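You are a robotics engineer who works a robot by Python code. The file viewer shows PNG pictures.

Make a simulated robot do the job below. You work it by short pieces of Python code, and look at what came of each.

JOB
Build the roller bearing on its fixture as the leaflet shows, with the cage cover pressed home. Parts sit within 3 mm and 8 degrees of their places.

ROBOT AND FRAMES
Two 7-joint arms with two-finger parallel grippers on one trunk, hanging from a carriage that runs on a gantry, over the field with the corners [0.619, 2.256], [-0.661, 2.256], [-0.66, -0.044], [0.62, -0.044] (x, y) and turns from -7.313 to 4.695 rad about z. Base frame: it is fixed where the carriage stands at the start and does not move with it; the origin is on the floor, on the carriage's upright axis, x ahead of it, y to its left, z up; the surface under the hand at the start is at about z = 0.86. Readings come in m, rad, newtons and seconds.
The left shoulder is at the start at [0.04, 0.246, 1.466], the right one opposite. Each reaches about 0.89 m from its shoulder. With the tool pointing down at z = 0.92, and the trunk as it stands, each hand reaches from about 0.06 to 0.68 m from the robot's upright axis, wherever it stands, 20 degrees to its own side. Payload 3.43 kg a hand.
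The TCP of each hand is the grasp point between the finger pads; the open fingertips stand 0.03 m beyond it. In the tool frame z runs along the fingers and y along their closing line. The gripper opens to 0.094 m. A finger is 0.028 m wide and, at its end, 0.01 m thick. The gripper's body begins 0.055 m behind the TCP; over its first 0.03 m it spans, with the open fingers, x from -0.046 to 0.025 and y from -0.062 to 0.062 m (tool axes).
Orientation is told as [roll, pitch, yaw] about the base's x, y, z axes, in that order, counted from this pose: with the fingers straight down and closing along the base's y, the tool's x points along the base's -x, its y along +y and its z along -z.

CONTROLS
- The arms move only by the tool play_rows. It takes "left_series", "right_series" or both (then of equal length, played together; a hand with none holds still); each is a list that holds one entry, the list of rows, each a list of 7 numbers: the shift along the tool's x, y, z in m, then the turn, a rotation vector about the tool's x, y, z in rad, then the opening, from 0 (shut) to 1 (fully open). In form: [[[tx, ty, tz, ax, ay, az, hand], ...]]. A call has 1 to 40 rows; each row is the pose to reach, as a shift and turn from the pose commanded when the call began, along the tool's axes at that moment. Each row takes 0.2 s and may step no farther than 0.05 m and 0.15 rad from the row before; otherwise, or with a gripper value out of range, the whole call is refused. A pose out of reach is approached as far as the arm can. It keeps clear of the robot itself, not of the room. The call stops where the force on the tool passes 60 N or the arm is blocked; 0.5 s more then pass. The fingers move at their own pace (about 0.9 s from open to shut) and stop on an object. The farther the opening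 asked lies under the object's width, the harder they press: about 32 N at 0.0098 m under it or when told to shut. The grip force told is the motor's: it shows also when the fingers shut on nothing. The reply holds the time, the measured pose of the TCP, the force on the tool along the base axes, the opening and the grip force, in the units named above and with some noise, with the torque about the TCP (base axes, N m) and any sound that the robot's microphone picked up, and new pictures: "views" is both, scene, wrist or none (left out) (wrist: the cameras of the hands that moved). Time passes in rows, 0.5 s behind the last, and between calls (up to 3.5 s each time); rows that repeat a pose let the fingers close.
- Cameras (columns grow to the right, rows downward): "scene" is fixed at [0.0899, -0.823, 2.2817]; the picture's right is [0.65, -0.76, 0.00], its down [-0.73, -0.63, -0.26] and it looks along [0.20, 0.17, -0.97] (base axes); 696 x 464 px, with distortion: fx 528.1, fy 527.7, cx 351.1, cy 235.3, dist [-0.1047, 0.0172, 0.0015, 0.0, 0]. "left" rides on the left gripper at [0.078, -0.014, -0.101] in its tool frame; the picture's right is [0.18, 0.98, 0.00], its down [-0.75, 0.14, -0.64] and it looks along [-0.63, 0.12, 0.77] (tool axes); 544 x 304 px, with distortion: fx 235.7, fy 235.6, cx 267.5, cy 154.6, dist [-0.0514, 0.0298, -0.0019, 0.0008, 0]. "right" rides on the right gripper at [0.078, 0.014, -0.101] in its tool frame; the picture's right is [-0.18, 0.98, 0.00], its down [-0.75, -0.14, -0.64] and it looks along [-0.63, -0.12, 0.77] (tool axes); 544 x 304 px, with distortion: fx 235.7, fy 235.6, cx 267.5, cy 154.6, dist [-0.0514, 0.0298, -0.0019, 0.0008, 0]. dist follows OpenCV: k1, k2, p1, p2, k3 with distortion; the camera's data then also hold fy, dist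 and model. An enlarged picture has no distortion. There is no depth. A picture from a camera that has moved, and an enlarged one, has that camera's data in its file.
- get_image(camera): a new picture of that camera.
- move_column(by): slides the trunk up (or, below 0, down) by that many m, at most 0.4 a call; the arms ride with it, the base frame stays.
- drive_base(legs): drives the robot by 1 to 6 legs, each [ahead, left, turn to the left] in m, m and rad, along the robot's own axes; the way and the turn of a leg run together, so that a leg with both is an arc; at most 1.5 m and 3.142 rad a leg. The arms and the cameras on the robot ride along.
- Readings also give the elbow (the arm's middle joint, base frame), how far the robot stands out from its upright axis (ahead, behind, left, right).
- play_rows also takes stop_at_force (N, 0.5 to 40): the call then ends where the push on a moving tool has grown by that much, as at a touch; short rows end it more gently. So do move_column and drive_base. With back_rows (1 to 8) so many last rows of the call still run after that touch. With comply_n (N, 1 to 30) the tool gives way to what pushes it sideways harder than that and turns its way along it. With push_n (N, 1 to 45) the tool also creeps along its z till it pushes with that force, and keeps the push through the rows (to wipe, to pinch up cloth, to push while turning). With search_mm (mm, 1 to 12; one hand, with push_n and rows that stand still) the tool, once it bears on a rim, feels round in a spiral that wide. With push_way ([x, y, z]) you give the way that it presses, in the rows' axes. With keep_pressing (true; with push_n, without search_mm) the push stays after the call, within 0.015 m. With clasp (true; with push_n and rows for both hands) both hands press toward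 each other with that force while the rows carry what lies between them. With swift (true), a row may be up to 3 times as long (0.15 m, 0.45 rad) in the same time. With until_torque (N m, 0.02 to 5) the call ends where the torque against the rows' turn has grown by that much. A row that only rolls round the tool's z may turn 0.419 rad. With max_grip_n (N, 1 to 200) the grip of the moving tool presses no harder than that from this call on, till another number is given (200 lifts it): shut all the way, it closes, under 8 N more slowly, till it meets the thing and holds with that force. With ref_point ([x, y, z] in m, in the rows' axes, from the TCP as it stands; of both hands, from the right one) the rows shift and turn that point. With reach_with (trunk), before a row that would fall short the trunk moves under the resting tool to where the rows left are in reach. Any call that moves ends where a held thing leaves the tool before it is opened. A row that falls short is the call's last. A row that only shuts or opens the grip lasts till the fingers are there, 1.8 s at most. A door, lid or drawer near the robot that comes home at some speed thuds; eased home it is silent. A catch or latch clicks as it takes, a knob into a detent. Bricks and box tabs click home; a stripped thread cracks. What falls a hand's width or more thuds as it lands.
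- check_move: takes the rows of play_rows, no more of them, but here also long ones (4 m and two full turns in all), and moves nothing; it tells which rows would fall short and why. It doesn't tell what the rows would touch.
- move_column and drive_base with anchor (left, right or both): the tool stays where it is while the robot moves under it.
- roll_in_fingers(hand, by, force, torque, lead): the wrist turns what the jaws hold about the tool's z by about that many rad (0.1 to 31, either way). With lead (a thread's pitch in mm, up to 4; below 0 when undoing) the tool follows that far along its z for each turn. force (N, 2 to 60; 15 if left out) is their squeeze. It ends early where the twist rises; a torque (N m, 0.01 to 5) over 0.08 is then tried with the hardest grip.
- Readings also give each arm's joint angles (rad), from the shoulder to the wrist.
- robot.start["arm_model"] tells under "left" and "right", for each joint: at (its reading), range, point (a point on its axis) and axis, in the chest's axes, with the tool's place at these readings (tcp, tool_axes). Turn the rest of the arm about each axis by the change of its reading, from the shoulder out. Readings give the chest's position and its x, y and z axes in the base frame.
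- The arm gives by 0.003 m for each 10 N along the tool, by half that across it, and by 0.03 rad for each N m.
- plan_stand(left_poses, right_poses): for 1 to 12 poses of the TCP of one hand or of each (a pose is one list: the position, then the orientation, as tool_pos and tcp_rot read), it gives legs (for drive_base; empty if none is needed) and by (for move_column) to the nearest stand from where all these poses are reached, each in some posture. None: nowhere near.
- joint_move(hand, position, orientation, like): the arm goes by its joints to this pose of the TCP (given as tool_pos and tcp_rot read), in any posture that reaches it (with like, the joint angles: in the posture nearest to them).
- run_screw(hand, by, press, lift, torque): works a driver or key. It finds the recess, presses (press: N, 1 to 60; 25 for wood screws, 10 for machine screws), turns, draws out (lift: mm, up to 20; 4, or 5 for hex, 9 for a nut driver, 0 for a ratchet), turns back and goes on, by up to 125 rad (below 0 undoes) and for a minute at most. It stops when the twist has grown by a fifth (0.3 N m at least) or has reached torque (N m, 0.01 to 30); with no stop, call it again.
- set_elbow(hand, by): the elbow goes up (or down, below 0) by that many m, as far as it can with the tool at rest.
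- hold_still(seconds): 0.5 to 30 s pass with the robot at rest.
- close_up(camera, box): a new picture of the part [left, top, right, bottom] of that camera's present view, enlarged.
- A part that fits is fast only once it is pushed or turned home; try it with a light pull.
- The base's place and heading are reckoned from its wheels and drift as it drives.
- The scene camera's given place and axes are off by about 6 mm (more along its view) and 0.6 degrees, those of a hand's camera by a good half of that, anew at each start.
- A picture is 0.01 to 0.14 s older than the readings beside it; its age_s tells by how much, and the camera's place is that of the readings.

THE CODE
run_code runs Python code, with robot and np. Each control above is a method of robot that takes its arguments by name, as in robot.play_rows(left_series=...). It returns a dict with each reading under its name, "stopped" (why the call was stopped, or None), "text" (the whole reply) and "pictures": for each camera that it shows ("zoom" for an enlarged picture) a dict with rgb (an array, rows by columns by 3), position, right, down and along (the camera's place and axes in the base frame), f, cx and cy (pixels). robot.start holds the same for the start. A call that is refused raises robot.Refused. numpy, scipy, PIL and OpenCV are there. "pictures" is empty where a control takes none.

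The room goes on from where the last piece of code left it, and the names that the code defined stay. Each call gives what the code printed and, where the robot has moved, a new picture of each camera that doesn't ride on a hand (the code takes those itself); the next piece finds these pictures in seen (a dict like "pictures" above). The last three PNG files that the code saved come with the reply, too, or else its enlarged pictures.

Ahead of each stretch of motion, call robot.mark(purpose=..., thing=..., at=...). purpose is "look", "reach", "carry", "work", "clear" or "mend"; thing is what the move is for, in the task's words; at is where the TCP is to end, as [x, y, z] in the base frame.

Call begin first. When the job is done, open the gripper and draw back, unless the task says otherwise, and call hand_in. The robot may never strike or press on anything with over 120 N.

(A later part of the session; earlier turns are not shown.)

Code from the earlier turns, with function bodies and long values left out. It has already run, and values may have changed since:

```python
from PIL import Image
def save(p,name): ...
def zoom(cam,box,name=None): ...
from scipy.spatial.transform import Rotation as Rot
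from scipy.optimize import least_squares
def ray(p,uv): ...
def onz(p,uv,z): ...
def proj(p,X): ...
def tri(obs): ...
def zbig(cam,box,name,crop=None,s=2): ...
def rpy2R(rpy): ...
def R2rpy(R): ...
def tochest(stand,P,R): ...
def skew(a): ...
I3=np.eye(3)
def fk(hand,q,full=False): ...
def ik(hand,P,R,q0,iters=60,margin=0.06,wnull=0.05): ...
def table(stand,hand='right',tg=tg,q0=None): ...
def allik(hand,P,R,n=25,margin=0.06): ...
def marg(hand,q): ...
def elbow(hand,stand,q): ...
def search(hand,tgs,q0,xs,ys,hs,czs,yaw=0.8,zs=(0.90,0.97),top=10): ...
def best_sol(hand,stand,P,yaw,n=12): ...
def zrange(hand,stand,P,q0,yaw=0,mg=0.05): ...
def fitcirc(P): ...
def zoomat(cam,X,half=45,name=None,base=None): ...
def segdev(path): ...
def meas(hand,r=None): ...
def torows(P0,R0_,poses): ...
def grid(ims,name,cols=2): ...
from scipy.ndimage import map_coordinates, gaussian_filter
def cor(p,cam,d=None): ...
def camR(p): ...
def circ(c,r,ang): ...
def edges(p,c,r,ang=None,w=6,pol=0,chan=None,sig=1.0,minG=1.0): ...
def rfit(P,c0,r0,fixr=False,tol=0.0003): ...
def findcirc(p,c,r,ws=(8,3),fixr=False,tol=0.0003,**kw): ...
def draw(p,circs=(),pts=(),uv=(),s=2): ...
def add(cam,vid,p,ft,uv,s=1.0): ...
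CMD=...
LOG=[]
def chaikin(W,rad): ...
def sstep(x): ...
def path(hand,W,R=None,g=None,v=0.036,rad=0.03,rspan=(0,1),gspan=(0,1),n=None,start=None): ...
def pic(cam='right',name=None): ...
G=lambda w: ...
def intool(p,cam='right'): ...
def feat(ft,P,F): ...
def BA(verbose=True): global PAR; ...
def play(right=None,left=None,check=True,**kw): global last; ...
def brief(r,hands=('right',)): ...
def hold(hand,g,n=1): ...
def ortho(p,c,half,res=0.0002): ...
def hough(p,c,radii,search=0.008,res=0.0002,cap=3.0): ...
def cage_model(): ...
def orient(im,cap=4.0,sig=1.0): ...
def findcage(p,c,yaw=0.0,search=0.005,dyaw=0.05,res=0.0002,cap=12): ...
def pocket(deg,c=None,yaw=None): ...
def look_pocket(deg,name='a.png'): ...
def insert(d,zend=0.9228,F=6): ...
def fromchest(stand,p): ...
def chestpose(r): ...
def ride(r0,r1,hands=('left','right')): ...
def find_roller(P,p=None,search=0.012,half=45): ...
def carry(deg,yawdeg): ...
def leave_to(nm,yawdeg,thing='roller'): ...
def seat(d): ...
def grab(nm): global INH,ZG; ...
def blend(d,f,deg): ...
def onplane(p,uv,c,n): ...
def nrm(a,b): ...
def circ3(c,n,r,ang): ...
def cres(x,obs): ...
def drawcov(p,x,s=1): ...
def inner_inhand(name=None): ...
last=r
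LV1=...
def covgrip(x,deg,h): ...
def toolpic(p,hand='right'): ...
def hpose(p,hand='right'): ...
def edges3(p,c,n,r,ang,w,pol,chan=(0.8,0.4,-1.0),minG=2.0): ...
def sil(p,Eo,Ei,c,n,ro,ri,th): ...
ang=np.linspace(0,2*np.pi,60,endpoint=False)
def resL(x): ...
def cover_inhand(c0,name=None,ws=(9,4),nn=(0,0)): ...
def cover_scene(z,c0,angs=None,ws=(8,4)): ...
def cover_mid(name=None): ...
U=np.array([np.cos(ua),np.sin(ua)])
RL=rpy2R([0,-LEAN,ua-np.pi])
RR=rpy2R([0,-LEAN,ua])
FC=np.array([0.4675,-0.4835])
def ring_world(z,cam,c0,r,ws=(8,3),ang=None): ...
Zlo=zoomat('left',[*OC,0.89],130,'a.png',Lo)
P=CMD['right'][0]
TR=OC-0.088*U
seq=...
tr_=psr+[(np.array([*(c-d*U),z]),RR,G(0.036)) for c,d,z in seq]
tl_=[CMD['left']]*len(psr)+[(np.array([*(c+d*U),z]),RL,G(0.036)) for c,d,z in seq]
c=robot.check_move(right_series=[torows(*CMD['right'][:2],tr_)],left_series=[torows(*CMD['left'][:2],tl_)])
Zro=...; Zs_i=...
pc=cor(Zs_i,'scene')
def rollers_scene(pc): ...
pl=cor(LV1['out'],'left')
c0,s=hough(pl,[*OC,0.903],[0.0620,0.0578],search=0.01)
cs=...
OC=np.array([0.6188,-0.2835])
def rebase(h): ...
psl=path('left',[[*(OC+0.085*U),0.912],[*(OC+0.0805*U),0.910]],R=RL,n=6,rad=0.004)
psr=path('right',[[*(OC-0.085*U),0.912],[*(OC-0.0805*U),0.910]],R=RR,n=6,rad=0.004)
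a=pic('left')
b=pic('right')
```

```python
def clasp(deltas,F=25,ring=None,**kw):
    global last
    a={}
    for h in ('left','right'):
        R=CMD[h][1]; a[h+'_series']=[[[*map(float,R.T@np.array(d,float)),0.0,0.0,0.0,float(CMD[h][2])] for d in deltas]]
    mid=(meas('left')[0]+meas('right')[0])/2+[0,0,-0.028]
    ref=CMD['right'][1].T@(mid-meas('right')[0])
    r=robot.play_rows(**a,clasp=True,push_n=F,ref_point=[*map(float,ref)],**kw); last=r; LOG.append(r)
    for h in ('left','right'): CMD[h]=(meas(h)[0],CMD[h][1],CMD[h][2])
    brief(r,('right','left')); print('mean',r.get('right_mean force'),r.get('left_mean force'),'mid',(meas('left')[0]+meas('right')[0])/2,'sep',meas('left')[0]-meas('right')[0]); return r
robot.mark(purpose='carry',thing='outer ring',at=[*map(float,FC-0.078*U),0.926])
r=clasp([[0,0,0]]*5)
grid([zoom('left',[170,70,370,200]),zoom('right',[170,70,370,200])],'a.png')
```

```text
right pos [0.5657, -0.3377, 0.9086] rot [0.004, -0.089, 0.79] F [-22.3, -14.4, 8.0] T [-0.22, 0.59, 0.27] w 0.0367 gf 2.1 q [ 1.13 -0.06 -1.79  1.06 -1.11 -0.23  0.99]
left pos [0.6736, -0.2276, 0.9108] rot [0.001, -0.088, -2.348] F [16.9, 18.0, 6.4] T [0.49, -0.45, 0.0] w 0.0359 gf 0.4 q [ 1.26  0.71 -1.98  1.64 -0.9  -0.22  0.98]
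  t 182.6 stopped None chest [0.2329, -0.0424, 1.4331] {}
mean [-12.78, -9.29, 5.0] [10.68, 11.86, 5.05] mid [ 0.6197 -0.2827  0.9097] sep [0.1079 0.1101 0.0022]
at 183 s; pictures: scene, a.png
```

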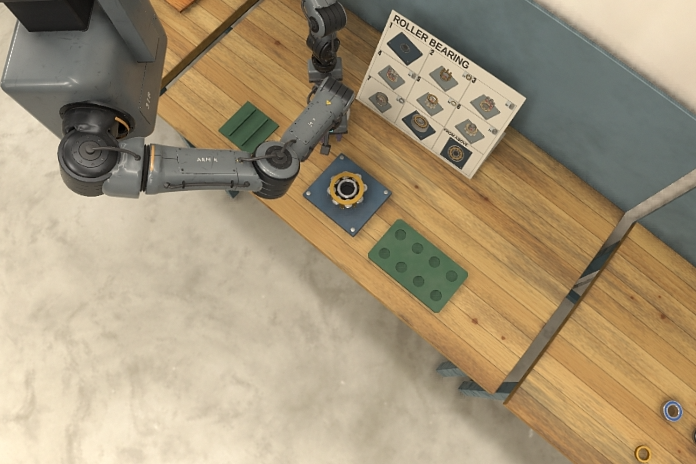

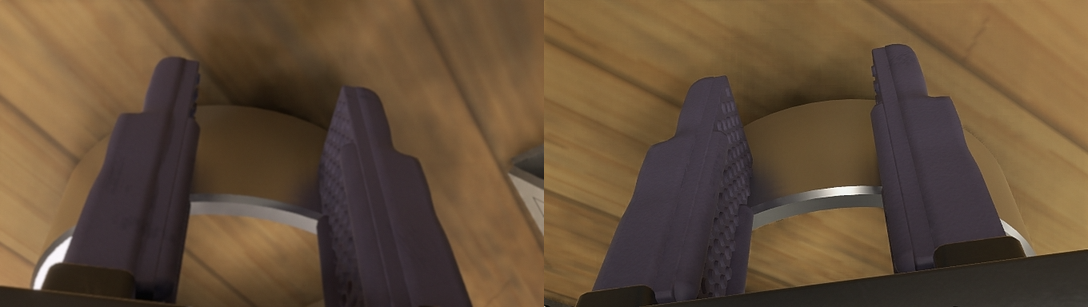

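```python
Za=[zoom('left',[170,70,370,200]),zoom('right',[170,70,370,200])]
r=clasp([[0,0,z] for z in (0.002,0.007,0.015,0.024,0.031,0.035)],F=28)
Zb=[zoom('left',[170,70,370,200]),zoom('right',[170,70,370,200])]
grid(Za+Zb,'a.png')
```

```text
right pos [0.5647, -0.3377, 0.9374] rot [0.001, -0.073, 0.789] F [-21.2, -18.2, -5.5] T [-0.6, 0.63, 0.26] w 0.0367 gf 2.1 q [ 1.18 -0.04 -1.76  1.14 -1.18 -0.25  1.04]
left pos [0.6721, -0.2286, 0.9409] rot [-0.002, -0.076, -2.349] F [21.2, 18.5, -3.7] T [0.59, -0.64, 0.04] w 0.0357 gf 0.8 q [ 1.31  0.74 -1.95  1.71 -0.98 -0.23  1.03]
  t 184.3 stopped None chest [0.2325, -0.0424, 1.4329] {}
mean None None mid [ 0.6184 -0.2832  0.9391] sep [0.1074 0.1091 0.0035]
at 184 s; pictures: scene, a.png
```

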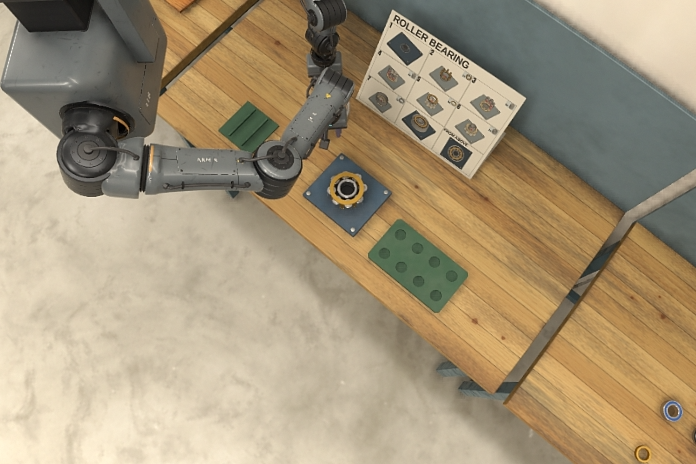

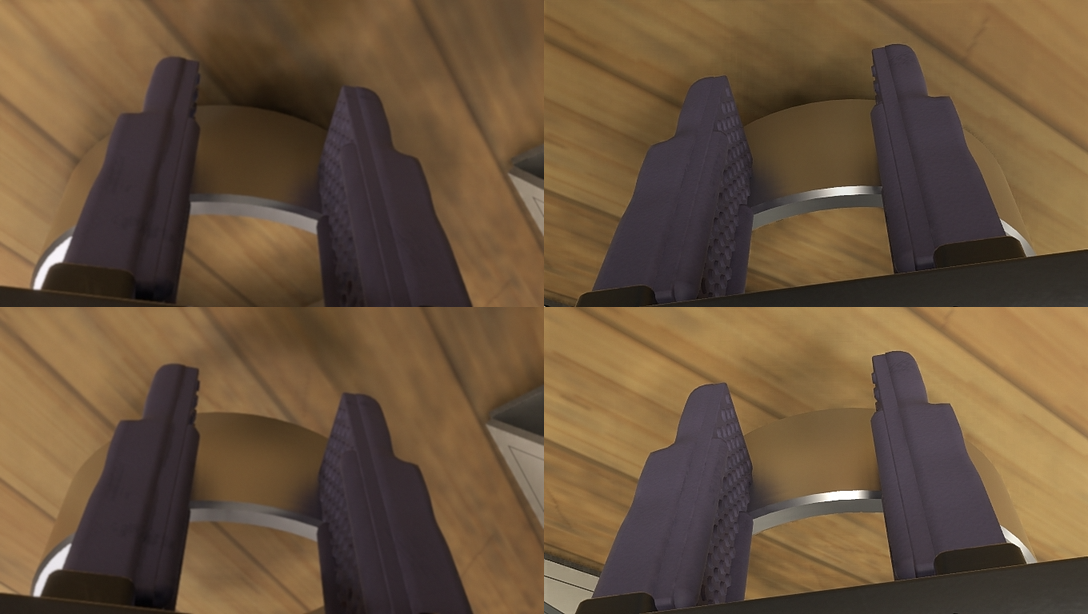

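```python
mid=(meas('left')[0]+meas('right')[0])/2; D=np.array([0.4685,-0.4838])-mid[:2]
ps=path('right',[[0.1*D[0],0.1*D[1],0.046],[D[0],D[1],0.046],[D[0],D[1],0.037]],start=(np.zeros(3),I3,0),rad=[0.04,0.012],v=0.022)
dl=[p[0] for p in ps]; print(len(dl))
c=robot.check_move(**{h+'_series':[[[*map(float,CMD[h][1].T@d),0.,0.,0.,float(CMD[h][2])] for d in dl]] for h in ('left','right')}); print(c['text'])
if 'would fall short' not in c['text']:
    r=clasp(dl,F=28)
    Lh=pic('left'); Rh_=pic('right')
    Zc=[zoom('left',[150,40,390,200]),zoom('right',[150,40,390,200])]
    grid([Lh,Rh_]+Zc,'a.png'); Zs_h=zoom('scene',[300,145,395,215],'b.png')
```

```text
18
every row is in reach
right pos [0.4391, -0.5159, 0.9812] rot [-0.003, -0.125, 0.786] F [-1.3, 0.4, 0.4] T [-0.03, 0.0, -0.01] w 0.0359 gf 0.1 q [ 1.24  0.52 -1.66  1.45 -1.19 -0.17  0.78]
left pos [0.5057, -0.4492, 0.9891] rot [-0.008, -0.113, -2.359] F [6.1, 9.6, 18.5] T [0.51, 0.05, -0.23] w 0.036 gf 1.2 q [ 1.32  0.02 -1.78  1.17 -1.17 -0.1   1.23]
  t 188.3 stopped None chest [0.2336, -0.0414, 1.4345] {}
mean None None mid [ 0.4724 -0.4826  0.9851] sep [0.0666 0.0667 0.0079]
at 188 s; pictures: scene, a.png, b.png
```

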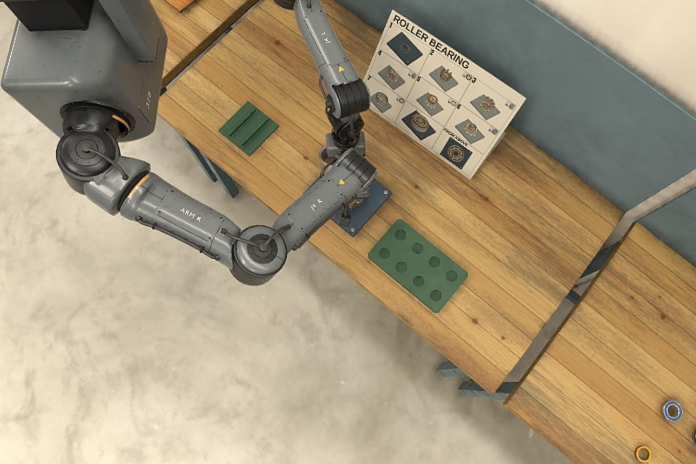

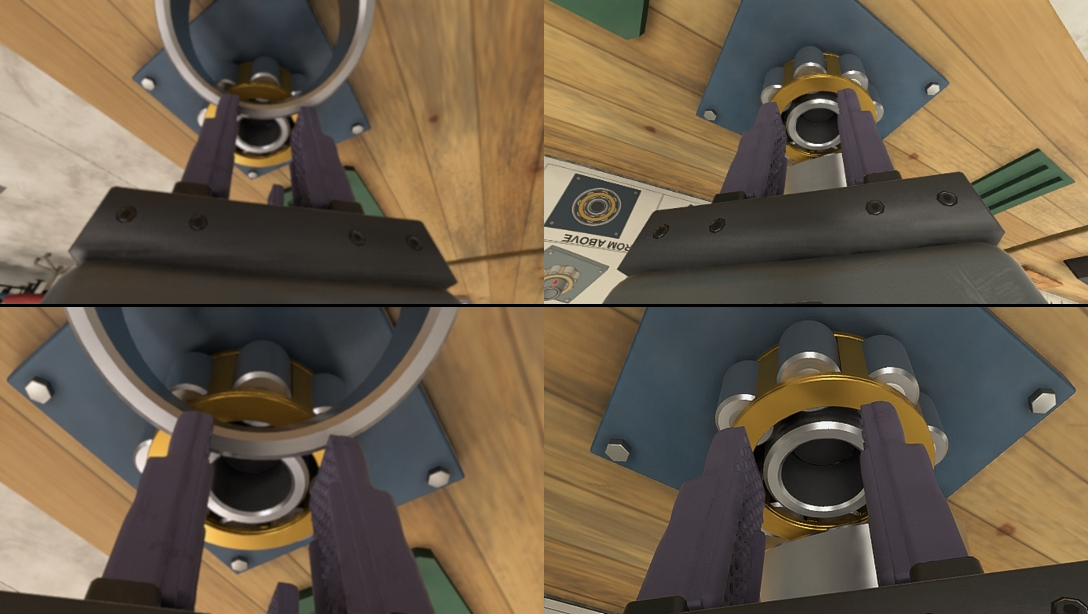

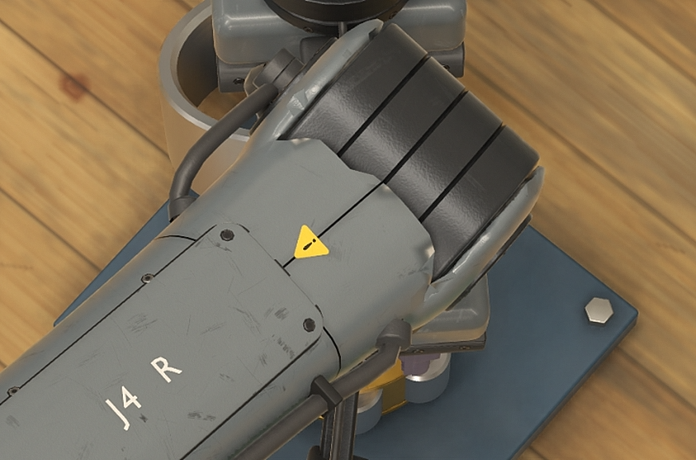

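```python
print(last['text'])
Zm=zoom('left',[140,0,400,150]); Image.fromarray(draw(Zm,s=2)).save('a.png')
Zm2=zoom('right',[215,100,330,200]); Image.fromarray(draw(Zm2,s=2)).save('b.png')
Zm3=zoom('scene',[305,130,375,185],'c.png')
```

```text
clock: 188.3
left_tool_pos: [0.5057, -0.4492, 0.9891]
left_tcp_rot: [-0.008, -0.113, -2.359]
left_ft_force: [6.1, 9.6, 18.5]
left_wrist_torque: [0.51, 0.05, -0.23]
left_grip_width: 0.036
left_finger_force: 1.2
left_joint angles: [1.316, 0.023, -1.782, 1.168, -1.168, -0.105, 1.229]
left_elbow: [0.637, -0.1832, 1.3392]
right_tool_pos: [0.4391, -0.5159, 0.9812]
right_tcp_rot: [-0.003, -0.125, 0.786]
right_ft_force: [-1.3, 0.4, 0.4]
right_wrist_torque: [-0.03, 0.0, -0.01]
right_grip_width: 0.0359
right_finger_force: 0.1
right_joint angles: [1.241, 0.525, -1.658, 1.447, -1.19, -0.166, 0.782]
right_elbow: [0.1415, -0.5461, 1.3315]
left joints allow a turn about the tool's z of: [2.967, -2.094]
right joints allow a turn about the tool's z of: [2.269, -2.967]
trunk travel left (down, up): [-0.586, 0.195]
robot x, y, heading: [0.2325, -0.0417, -0.882]
stands out: [0.569, 0.094, 0.31, 0.461]
chest position: [0.2336, -0.0414, 1.4345]
chest axes: [[0.6353, -0.7723, 0.0005], [0.7723, 0.6353, 0.0015], [-0.0015, -0.0005, 1.0]]
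at 188 s; pictures: a.png, b.png, c.png
```

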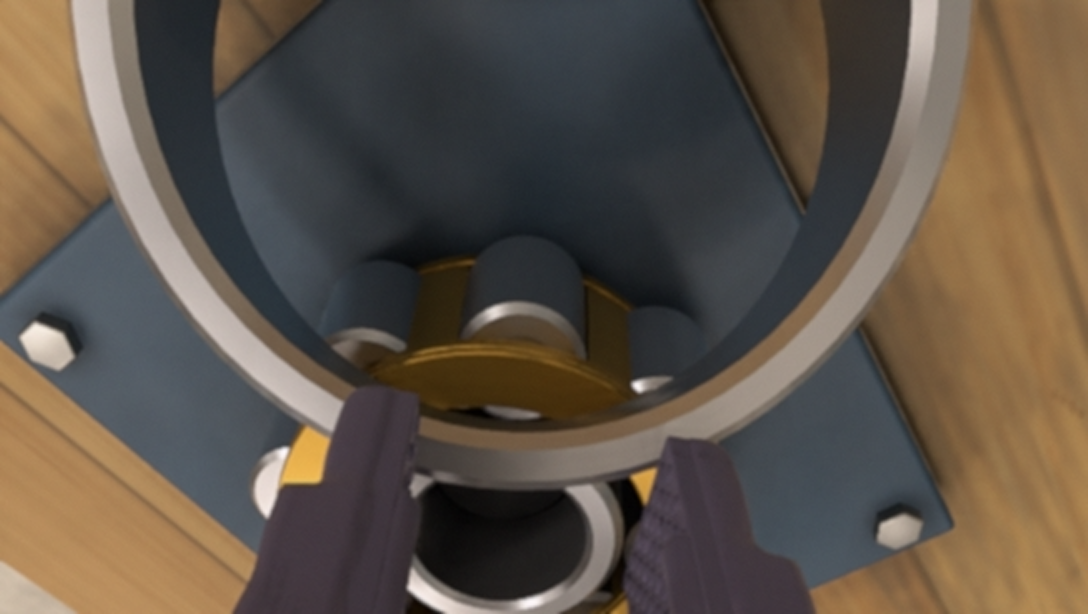

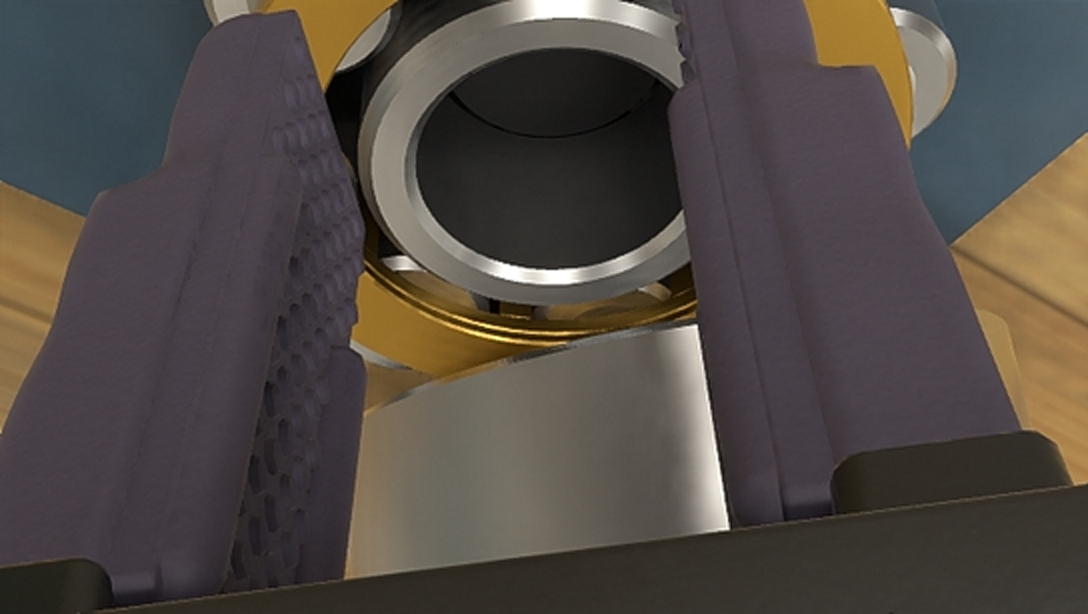

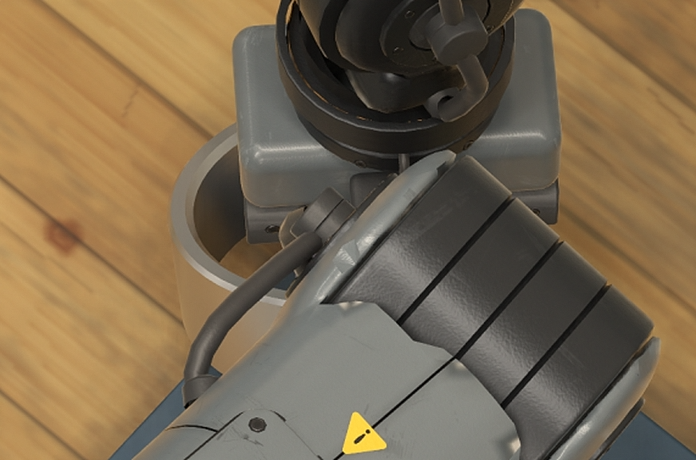

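```python
pm=cor(Zm,'left')
o=np.array([(77,30),(95,140),(150,255),(230,355),(320,425),(520,478),(640,466),(760,410),(860,315),(930,190),(965,50)])/2
i=np.array([(113,30),(130,135),(185,250),(260,340),(340,400),(520,447),(640,433),(750,378),(840,285),(905,165),(938,30)])/2
for init in ([0.54,-0.40,0.94,0.2,0.2],[0.54,-0.40,0.94,0.0,0.0],[0.54,-0.40,0.94,0.1,0.4]):
    s=least_squares(lambda x:cres(np.r_[x,0.062,0.0574],[(pm,o,i)]),init,x_scale=[1e-3]*3+[1e-2]*2); print(s.x,np.abs(s.fun).mean())
ps_=cor(Zm3,'scene'); os_=[(236,127),(195,158),(175,200),(185,245),(222,280)]; is_=[(236,141),(203,167),(187,203),(197,242),(228,270)]
s=least_squares(lambda x:cres(np.r_[x,0.062,0.0574],[(pm,o,i),(ps_,os_,is_)]),s.x,x_scale=[1e-3]*3+[1e-2]*2); print(s.x,np.abs(s.fun).mean()); ORP=s.x
n=nrm(*ORP[3:5]); a=np.radians(np.arange(0,360,20)); B=circ3(ORP[:3]-0.041*n,n,0.06,a)
for ai,b in zip(a,B): print(round(np.degrees(ai)),b,round(np.linalg.norm(b[:2]-FC),3))
Image.fromarray(draw(ps_,uv=proj(ps_,np.r_[circ3(ORP[:3],n,0.062,ang),circ3(ORP[:3]-0.04*n,n,0.0635,ang)]),s=1.5)).save('a.png')
```

```text
[ 0.5335 -0.4042  0.9279  0.4673  0.5552] 0.0002090634439366004
[ 0.5335 -0.4042  0.9279  0.4673  0.5552] 0.0002090632145090477
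[ 0.5335 -0.4042  0.9279  0.4672  0.5552] 0.00020906334912841764
[ 0.533  -0.4051  0.9275  0.4189  0.4969] 0.000433812024888769
0 [ 0.574  -0.4222  0.8699] 0.123
20 [ 0.5673 -0.4035  0.8635] 0.128
40 [ 0.5548 -0.3871  0.8606] 0.13
60 [ 0.5379 -0.3749  0.8616] 0.129
80 [ 0.5187 -0.3684  0.8664] 0.126
100 [ 0.4995 -0.3684  0.8744] 0.119
120 [ 0.4826 -0.3749  0.8848] 0.11
140 [ 0.47   -0.3871  0.8961] 0.096
160 [ 0.4633 -0.4035  0.907 ] 0.08
180 [ 0.4633 -0.4222  0.9163] 0.061
200 [ 0.4699 -0.4408  0.9228] 0.043
220 [ 0.4824 -0.4572  0.9257] 0.03
240 [ 0.4993 -0.4694  0.9247] 0.035
260 [ 0.5185 -0.4759  0.9199] 0.052
280 [ 0.5378 -0.4759  0.9118] 0.071
300 [ 0.5547 -0.4694  0.9015] 0.088
320 [ 0.5672 -0.4572  0.8902] 0.103
340 [ 0.5739 -0.4408  0.8792] 0.115
at 188 s; pictures: a.png
```

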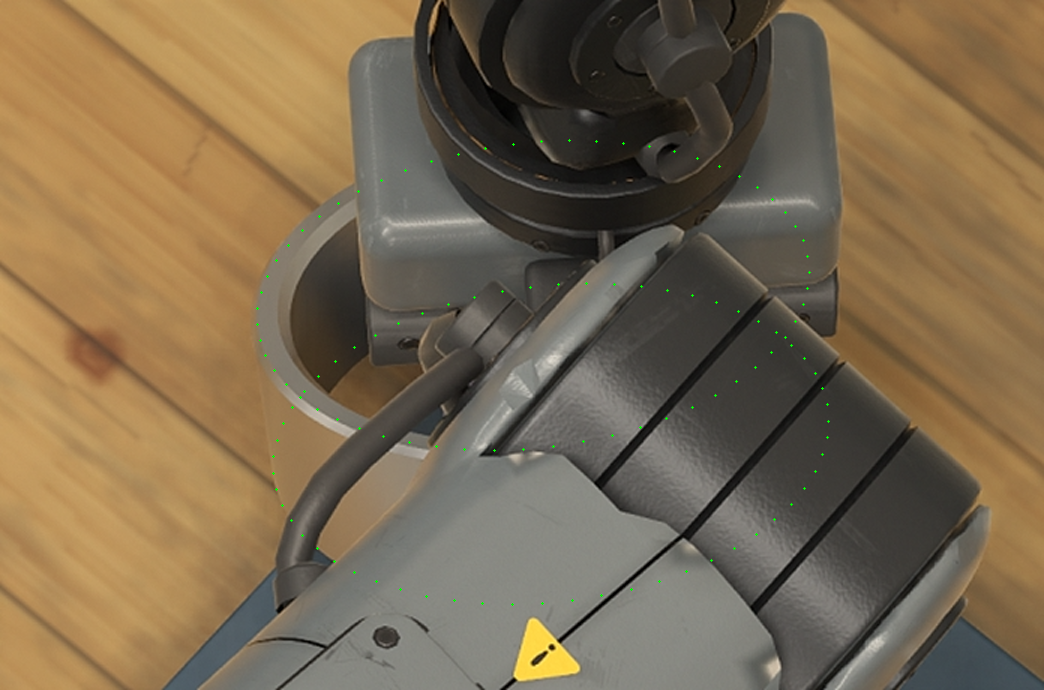

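```python
CMD['right']=(meas('right')[0],RR,G(0.036)); CMD['left']=(meas('left')[0]+[-0.001,-0.0015,-0.0055],RL,G(0.036))
RW=0.0586
def ringgrip(x,deg,h):
    n=nrm(x[3],x[4]); c=np.array(x[:3]); d=np.array([np.cos(np.radians(deg)),np.sin(np.radians(deg)),0]); y=d-n*(d@n); y/=np.linalg.norm(y); z=-n
    return c+RW*y+n*(0.03+h),np.c_[np.cross(y,z),y,z]
Pg_,Rg_=ringgrip(ORP,320,0.028); print(Pg_,R2rpy(Rg_)); n=nrm(*ORP[3:5])
P=CMD['left'][0]
psl=path('left',[P+n*0.02+[0,0,0.018],Pg_],R=Rg_,g=G(0.034),rad=0.015,n=12,rspan=(0.25,1))
Pr=CMD['right'][0]; psr=path('right',[[0.30,-0.66,1.0]],n=12)
c=robot.check_move(right_series=[torows(*CMD['right'][:2],psr+[psr[-1]])],left_series=[torows(*CMD['left'][:2],psl+[(Pg_-n*0.052,Rg_,0.3)])]); print(c['text'])
for P_,R_,_ in psl:
    tips=np.array([P_+R_@[sx*0.014,sy*0.028,0.03] for sx in (-1,1) for sy in (-1,1)]); print(round(((tips-ORP[:3])@n).min(),4),end=' ')
if 'would fall short' not in c['text']:
    robot.mark(purpose='mend',thing='outer ring',at=[*map(float,Pg_-n*0.052)])
    play(left=psl,right=psr)
    Lm=pic('left','a.png'); Zs_m=zoom('scene',[295,130,395,215],'b.png'); Zm4=zoomat('left',ORP[:3],150,'c.png',Lm)
```

```text
[ 0.5983 -0.4186  0.9761] [-0.0013 -0.5763 -2.2689]
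every row is in reach
-0.0142 -0.0081 0.0022 0.016 0.0201 0.0213 0.0227 0.0242 0.0257 0.027 0.0277 0.028 right pos [0.2988, -0.6604, 0.9997] rot [-0.003, -0.125, 0.786] F [-0.2, 0.3, 0.4] T [0.01, 0.0, -0.02] w 0.0359 gf 0.0 q [ 1.3   0.85 -1.68  1.35 -1.18  0.01  0.39]
left pos [0.5948, -0.4202, 0.9749] rot [0.003, -0.577, -2.276] F [-0.3, 0.6, -0.6] T [0.0, -0.01, -0.03] w 0.0358 gf 0.1 q [ 1.15  0.51 -1.66  1.41 -0.73  0.    0.96]
  t 191.2 stopped None chest [0.2334, -0.0424, 1.4325] {}
at 191 s; pictures: scene, a.png, b.png, c.png
```

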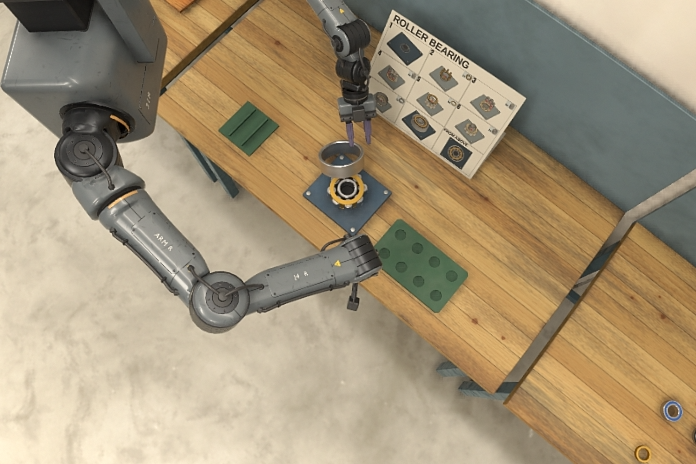

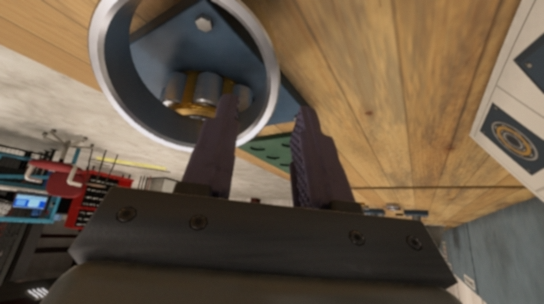

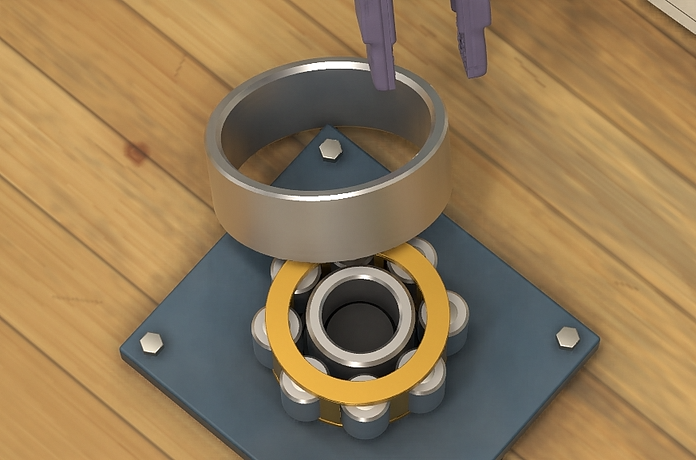

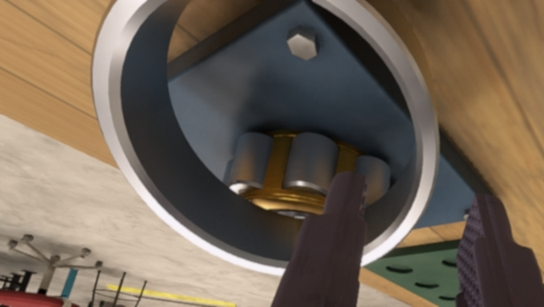

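```python
pm=cor(Zm4,'left'); ps_=cor(Zs_m,'scene')
o=[(103,5),(94,75),(106,140),(150,205),(215,255),(270,274),(385,254),(425,200),(436,140),(420,75),(385,25)]; i=[(120,8),(108,75),(120,137),(160,198),(222,248),(272,264),(380,243),(413,193),(421,140),(405,80),(370,30)]
os_=[(207,140),(235,88),(330,57),(400,68),(444,118),(415,170),(325,201),(240,184)]; is_=[(217,138),(241,92),(330,62),(398,74),(435,118),(410,165),(325,196),(246,180)]
fit=lambda obs,x0: least_squares(lambda x:cres(np.r_[x,0.062,0.0574],obs),x0,x_scale=[1e-3]*3+[1e-2]*2,loss='soft_l1',f_scale=0.0003)
s1=fit([(pm,o,i)],ORP); s2=fit([(pm,o,i),(ps_,os_,is_)],ORP); s3=fit([(ps_,os_,is_)],ORP)
for s in (s1,s2,s3): print(s.x,np.abs(s.fun).mean())
Ph,Rh=hpose(Zm4,'left')
for s in (s1,s2): print('in tool',Rh.T@(s.x[:3]-Ph),Rh.T@nrm(*s.x[3:5]))
n=nrm(*s2.x[3:5]); Image.fromarray(draw(pm,uv=proj(pm,np.r_[circ3(s2.x[:3],n,0.062,ang),circ3(s2.x[:3],n,0.0574,ang),circ3(s2.x[:3]-0.0385*n,n,0.055,ang)]),s=2)).save('a.png')
print(cover_scene(zoom('scene',[312,163,382,215],'b.png'),[0.467,-0.483,0.919]))
```

```text
[ 0.5354 -0.4014  0.9274  0.3608  0.5624] 0.0006172534434362155
[ 0.5329 -0.4056  0.9273  0.3791  0.436 ] 0.0007889023407230966
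[ 0.5365 -0.4018  0.9152  0.368   0.4223] 0.00017961786388048925
in tool [ 0.0064 -0.0568  0.0531] [ 0.0068 -0.0737 -0.9973]
in tool [ 0.0025 -0.0559  0.0558] [-0.0542  0.0062 -0.9985]
scene cover [ 0.4673 -0.483   0.919 ] 92 104 0.0002414778714393724
[ 0.4673 -0.483   0.919 ]
at 191 s; pictures: a.png, b.png
```

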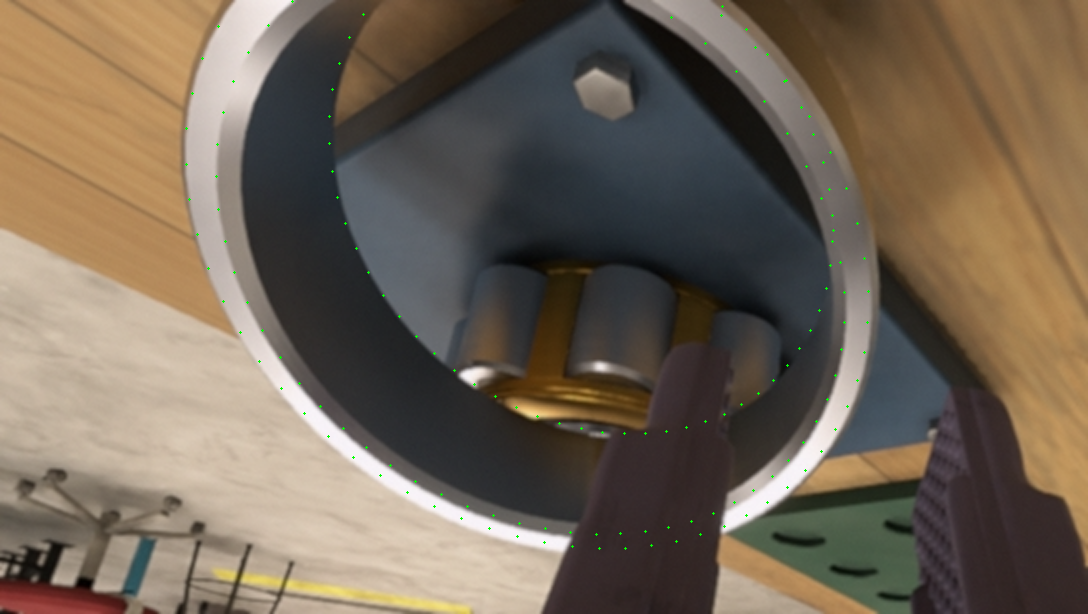

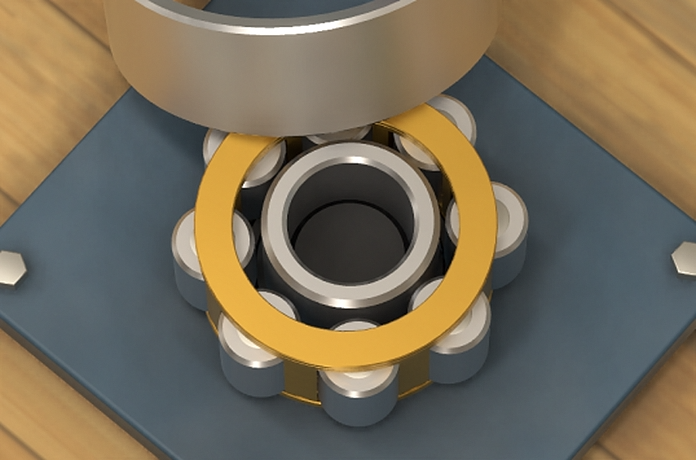

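```python
P0,R0c,g0=CMD['left']; Rd=Rot.from_rotvec([0.006,0.052,0]).as_matrix()
tr=np.array([0.0025,-0.0559,0.0558])-Rd@np.array([0,-0.0584,0.005]); T=P0+R0c@tr; Rn=R0c@Rd
robot.mark(purpose='mend',thing='outer ring',at=[*map(float,T)])
play(left=path('left',[T-Rn[:,2]*0.032,T],R=Rn,g=G(0.028),v=0.013,rad=0.01,rspan=(0,0.5)))
def outer_inhand(y0,name=None,ws=(7,3)):
    z=zoom('left',[20,0,330,200]); pt=cor(toolpic(z,'left'),'left'); y=np.array(y0,float); a=np.linspace(0,2*np.pi,120,endpoint=False)
    feats=[(0,0.062),(0,0.0574),(0.0025,0.055),(0.0385,0.055)]
    for w in ws:
        n=-nrm(y[3],y[4]); E=[]
        for dz,r_ in feats:
            X=circ3(y[:3]-n*dz,n,r_,a); u=proj(pt,X); ok=~((X[:,1]>-0.04)&(X[:,0]<0.02))&(u[:,1]<275)
            if dz>0: ok&=((X-y[:3])@[0.8,0.5,0]<-0.01)
            E.append(edges3(pt,y[:3]-n*dz,n,r_,a[ok],min(w,4) if dz<0.01 else w,1,chan=(1,1,1),minG=1e9) if False else edges3abs(pt,y[:3]-n*dz,n,r_,a[ok],min(w,5) if dz<0.01 else w))
        def rs(y):
            n=-nrm(y[3],y[4]); return np.concatenate([np.linalg.norm(onplane(pt,e,y[:3]-n*dz,n)-y[:3]+n*dz,axis=1)-r_ for e,(dz,r_) in zip(E,feats) if len(e)])
        st=least_squares(rs,y,x_scale=[1e-3]*3+[1e-2]*2,loss='cauchy',f_scale=0.0003); y=st.x
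    print('outer in tool',y,[len(e) for e in E],np.median(np.abs(st.fun)))
    n=-nrm(y[3],y[4])
    if name: Image.fromarray(draw(pt,uv=proj(pt,np.concatenate([circ3(y[:3]-n*dz,n,r_,a[::2]) for dz,r_ in feats])),s=2)).save(name)
    return y
def edges3abs(p,c,n,r,ang,w,minG=1.5):
    g=gaussian_filter(p['rgb'].astype(float).mean(2),0.8)
    u=proj(p,circ3(c,n,r,ang)); t=proj(p,circ3(c,n,r,ang+0.01))-u; nn=np.c_[t[:,1],-t[:,0]]; nn/=np.linalg.norm(nn,axis=1)[:,None]
    s=np.arange(-w,w+0.01,0.25); out=[]; H,W=g.shape
    for ui,ni in zip(u,nn):
        pts=ui+s[:,None]*ni
        if pts.min()<1 or pts[:,0].max()>W-2 or pts[:,1].max()>H-2: continue
        v=map_coordinates(g,[pts[:,1],pts[:,0]],order=1); d=np.abs(gaussian_filter(np.gradient(v,s),2)); k=d.argmax()
        if 0<k<len(s)-1 and d[k]>minG: out.append(pts[k])
    return np.array(out).reshape(-1,2)
yo=outer_inhand([0,-0.0584,0.005,0,0],'a.png')
if abs(yo[1]+0.0584)<0.0025 and abs(yo[2]-0.005)<0.003 and np.abs(last['left_ft_force']).max()<3:
    play(left=hold('left',0.0,3)); yo=outer_inhand(yo,'b.png')
```

```text
left pos [0.5799, -0.4406, 0.9317] rot [-0.01, -0.525, -2.27] F [0.5, 0.3, 0.2] T [0.03, 0.02, -0.02] w 0.0297 gf 0.0 q [ 1.12  0.36 -1.71  1.22 -0.71  0.02  0.94]
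  t 192.9 stopped None chest [0.2335, -0.0424, 1.4328] {}
outer in tool [ 0.0003 -0.0579  0.0036  0.0028  0.0271] [34, 52, 26, 40] 0.00015181464245596007
left pos [0.5798, -0.4414, 0.931] rot [-0.001, -0.524, -2.275] F [1.5, -0.6, 0.0] T [-0.17, -0.18, -0.02] w 0.0099 gf 32.0 q [ 1.12  0.36 -1.71  1.22 -0.7   0.01  0.94]
  t 194.2 stopped None chest [0.2336, -0.0424, 1.4328] {}
outer in tool [ 0.0008 -0.0577  0.0031 -0.0095  0.008 ] [50, 59, 26, 43] 0.00012747379422022725
at 194 s; pictures: scene, a.png, b.png
```

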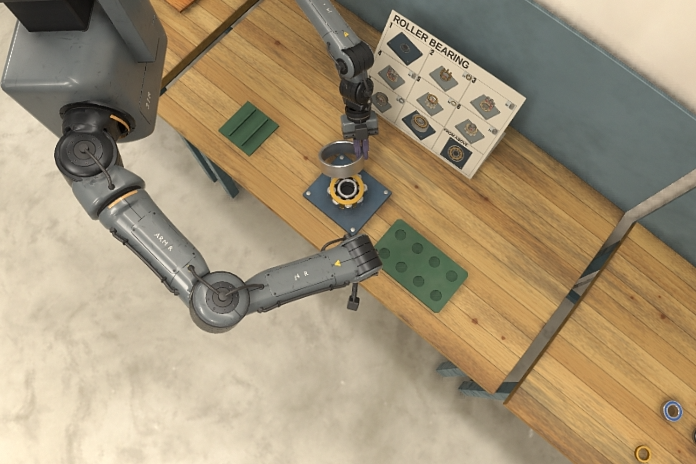

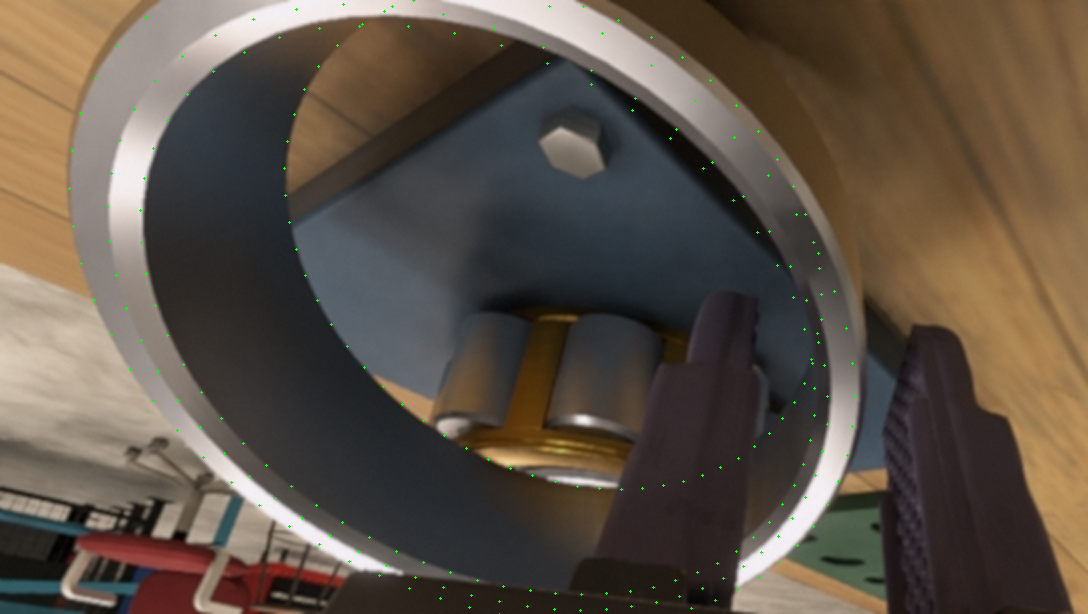

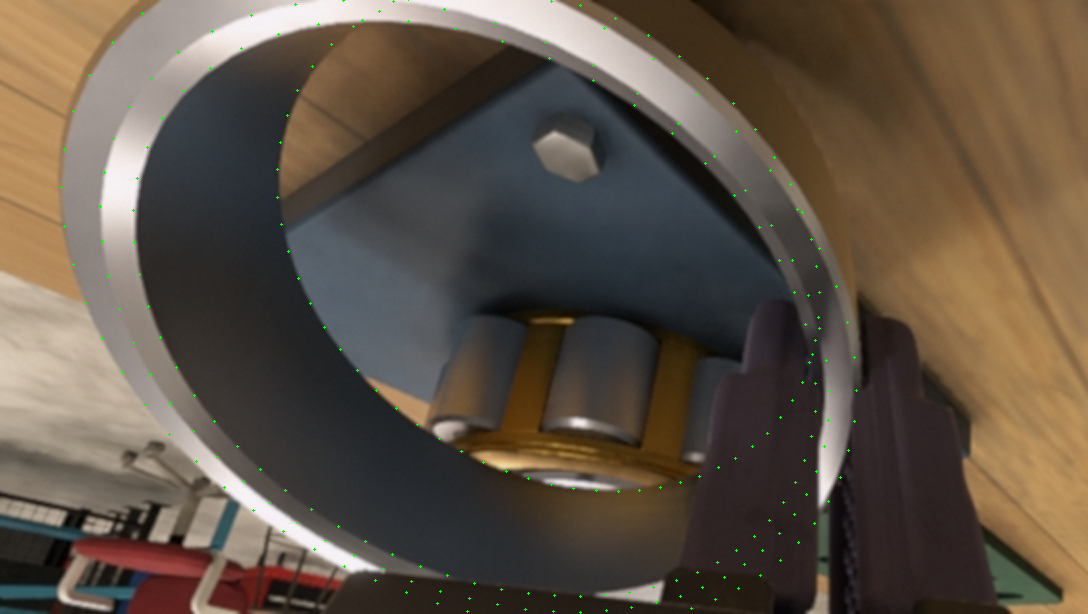

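```python
rebase('left'); P=CMD['left'][0]
robot.mark(purpose='mend',thing='outer ring',at=[0.526,-0.4838,0.95])
ps=path('left',[[P[0],P[1],0.992]],R=rpy2R([0,0,-2.27]),n=10,rspan=(0.25,1))
play(left=ps)
yo=outer_inhand(yo,'a.png'); Lq=pic('left'); Ph,Rh=hpose(Lq,'left'); print(Ph,R2rpy(Rh),'ring',Ph+Rh@yo[:3],Rh@-nrm(yo[3],yo[4]))
Zs_m=zoom('scene',[295,125,395,215],'b.png')
```

```text
left rebase [-0.0045 -0.0013 -0.0007] [-0.0024 -0.0036 -0.0027]
left pos [0.5815, -0.4416, 0.9916] rot [-0.005, -0.004, -2.269] F [0.5, 0.1, -10.9] T [-0.36, -0.44, 0.03] w 0.01 gf 32.0 q [ 1.34  0.05 -1.78  1.03 -1.26 -0.08  1.18]
  t 196.9 stopped None chest [0.2331, -0.0421, 1.4328] {}
outer in tool [ 0.0007 -0.0572  0.0026 -0.0055  0.0118] [50, 61, 20, 37] 0.00011769534656795588
[ 0.5799 -0.4441  0.9915] [-0.0038 -0.0033 -2.269 ] ring [ 0.5365 -0.4068  0.9891] [-0.0005  0.0119  0.9999]
at 197 s; pictures: scene, a.png, b.png
```

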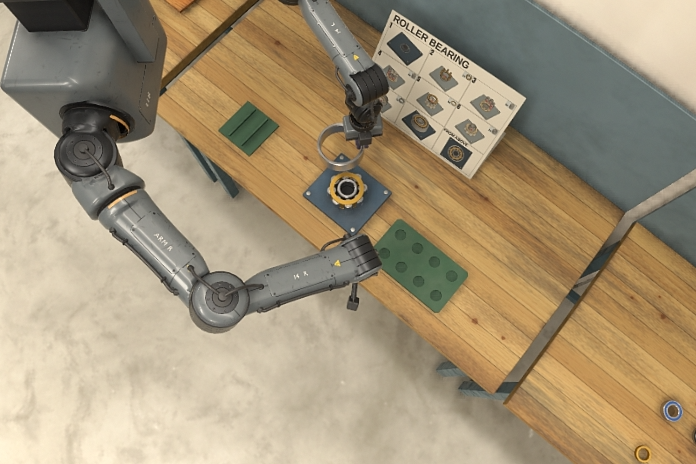

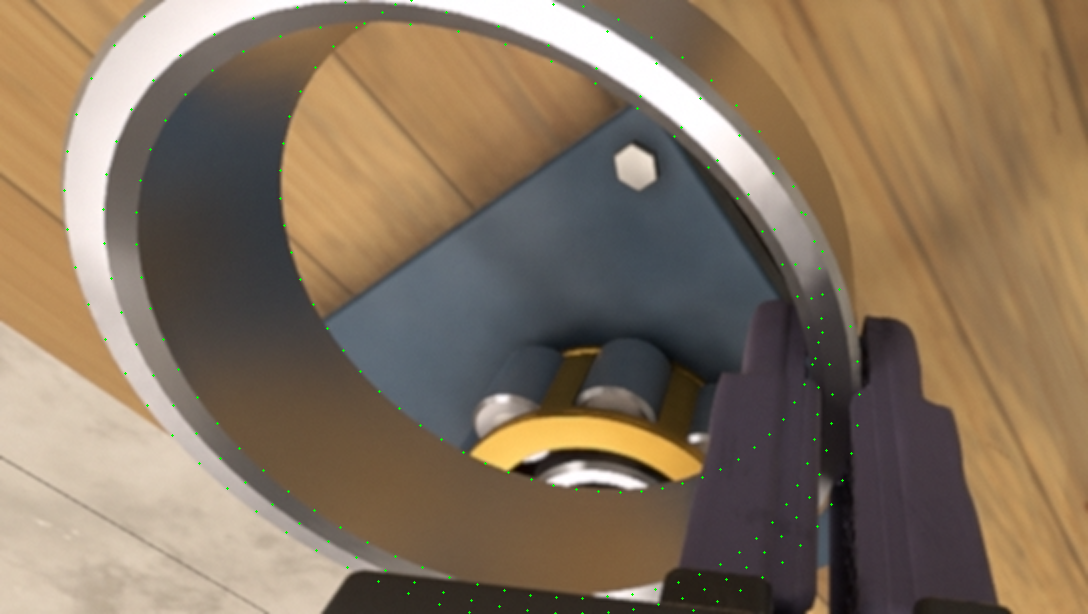

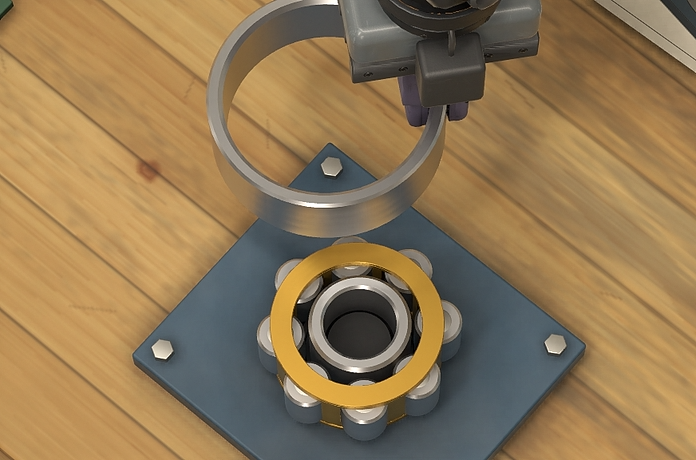

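```python
Zs_i2=zoom('scene',[312,163,382,215]); pc=cor(Zs_i2,'scene'); cover_scene(Zs_i2,[0.467,-0.483,0.919]); print(hough(pc,[0.4675,-0.4835,0.918],[0.02608,0.02154])); rs_=rollers_scene(pc); print(fitcirc(rs_)[:2])
TC=np.array([0.4683,-0.4838]); R=Rot.from_rotvec([0.008,0.002,0]).as_matrix()@rpy2R([0,0,np.radians(-112.5)]); T=TC-(R@yo[:3])[:2]
rebase_=CMD['left'][0]; print(rebase_,T)
ps=path('left',[[*T,0.988],[*T,0.972]],R=R,v=0.016,rad=0.014,rspan=(0,0.85))
print(robot.check_move(left_series=[torows(*CMD['left'][:2],ps+[(np.array([*T,0.948]),R,0)])])['text'])
robot.mark(purpose='carry',thing='outer ring',at=[*map(float,T),0.95])
play(left=ps)
yo=outer_inhand(yo,'a.png'); Lq=pic('left'); Ph,Rh=hpose(Lq,'left'); nq=Rh@-nrm(yo[3],yo[4]); cq=Ph+Rh@yo[:3]; print(Ph,R2rpy(Rh),'ring',cq,nq,'bottom',cq-0.041*nq)
Zs_m=zoom('scene',[305,150,390,215],'b.png'); Zl_m=zoom('left',[110,10,290,130],'c.png')
```

```text
scene cover [ 0.4673 -0.4831  0.919 ] 118 116 0.0002083390779425362
(array([ 0.4689, -0.4839,  0.918 ]), 0.9334273934364319)
0 0.33 r 43.4 ang 0.4
1 0.21 r 42.9 ang 45.8
2 0.37 r 42.5 ang 89.7
3 0.39 r 41.9 ang 135.5
4 0.34 r 41.8 ang -179.6
5 0.3 r 41.9 ang -134.3
6 0.29 r 42.3 ang -90.0
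7 0.39 r 44.3 ang -44.7
(array([ 0.4682, -0.4836]), np.float64(0.042648460210806725))
[ 0.579  -0.4414  0.992 ] [ 0.5209 -0.5063]
every row is in reach
left pos [0.5225, -0.5077, 0.9728] rot [-0.009, 0.009, -1.967] F [-0.8, -0.4, -10.1] T [-0.24, -0.56, 0.0] w 0.01 gf 32.2 q [ 1.29 -0.42 -2.09  0.36 -1.18  0.27  1.39]
  t 199.8 stopped None chest [0.2332, -0.042, 1.4324] {}
outer in tool [ 0.0005 -0.0577  0.0034 -0.0086  0.011 ] [50, 63, 26, 42] 0.00012816748619057933
[ 0.5228 -0.5074  0.9725] [-0.0109  0.0093 -1.9664] ring [ 0.4697 -0.4846  0.9698] [-0.0003 -0.0007  1.    ] bottom [ 0.4697 -0.4846  0.9288]
at 200 s; pictures: scene, a.png, b.png, c.png
```

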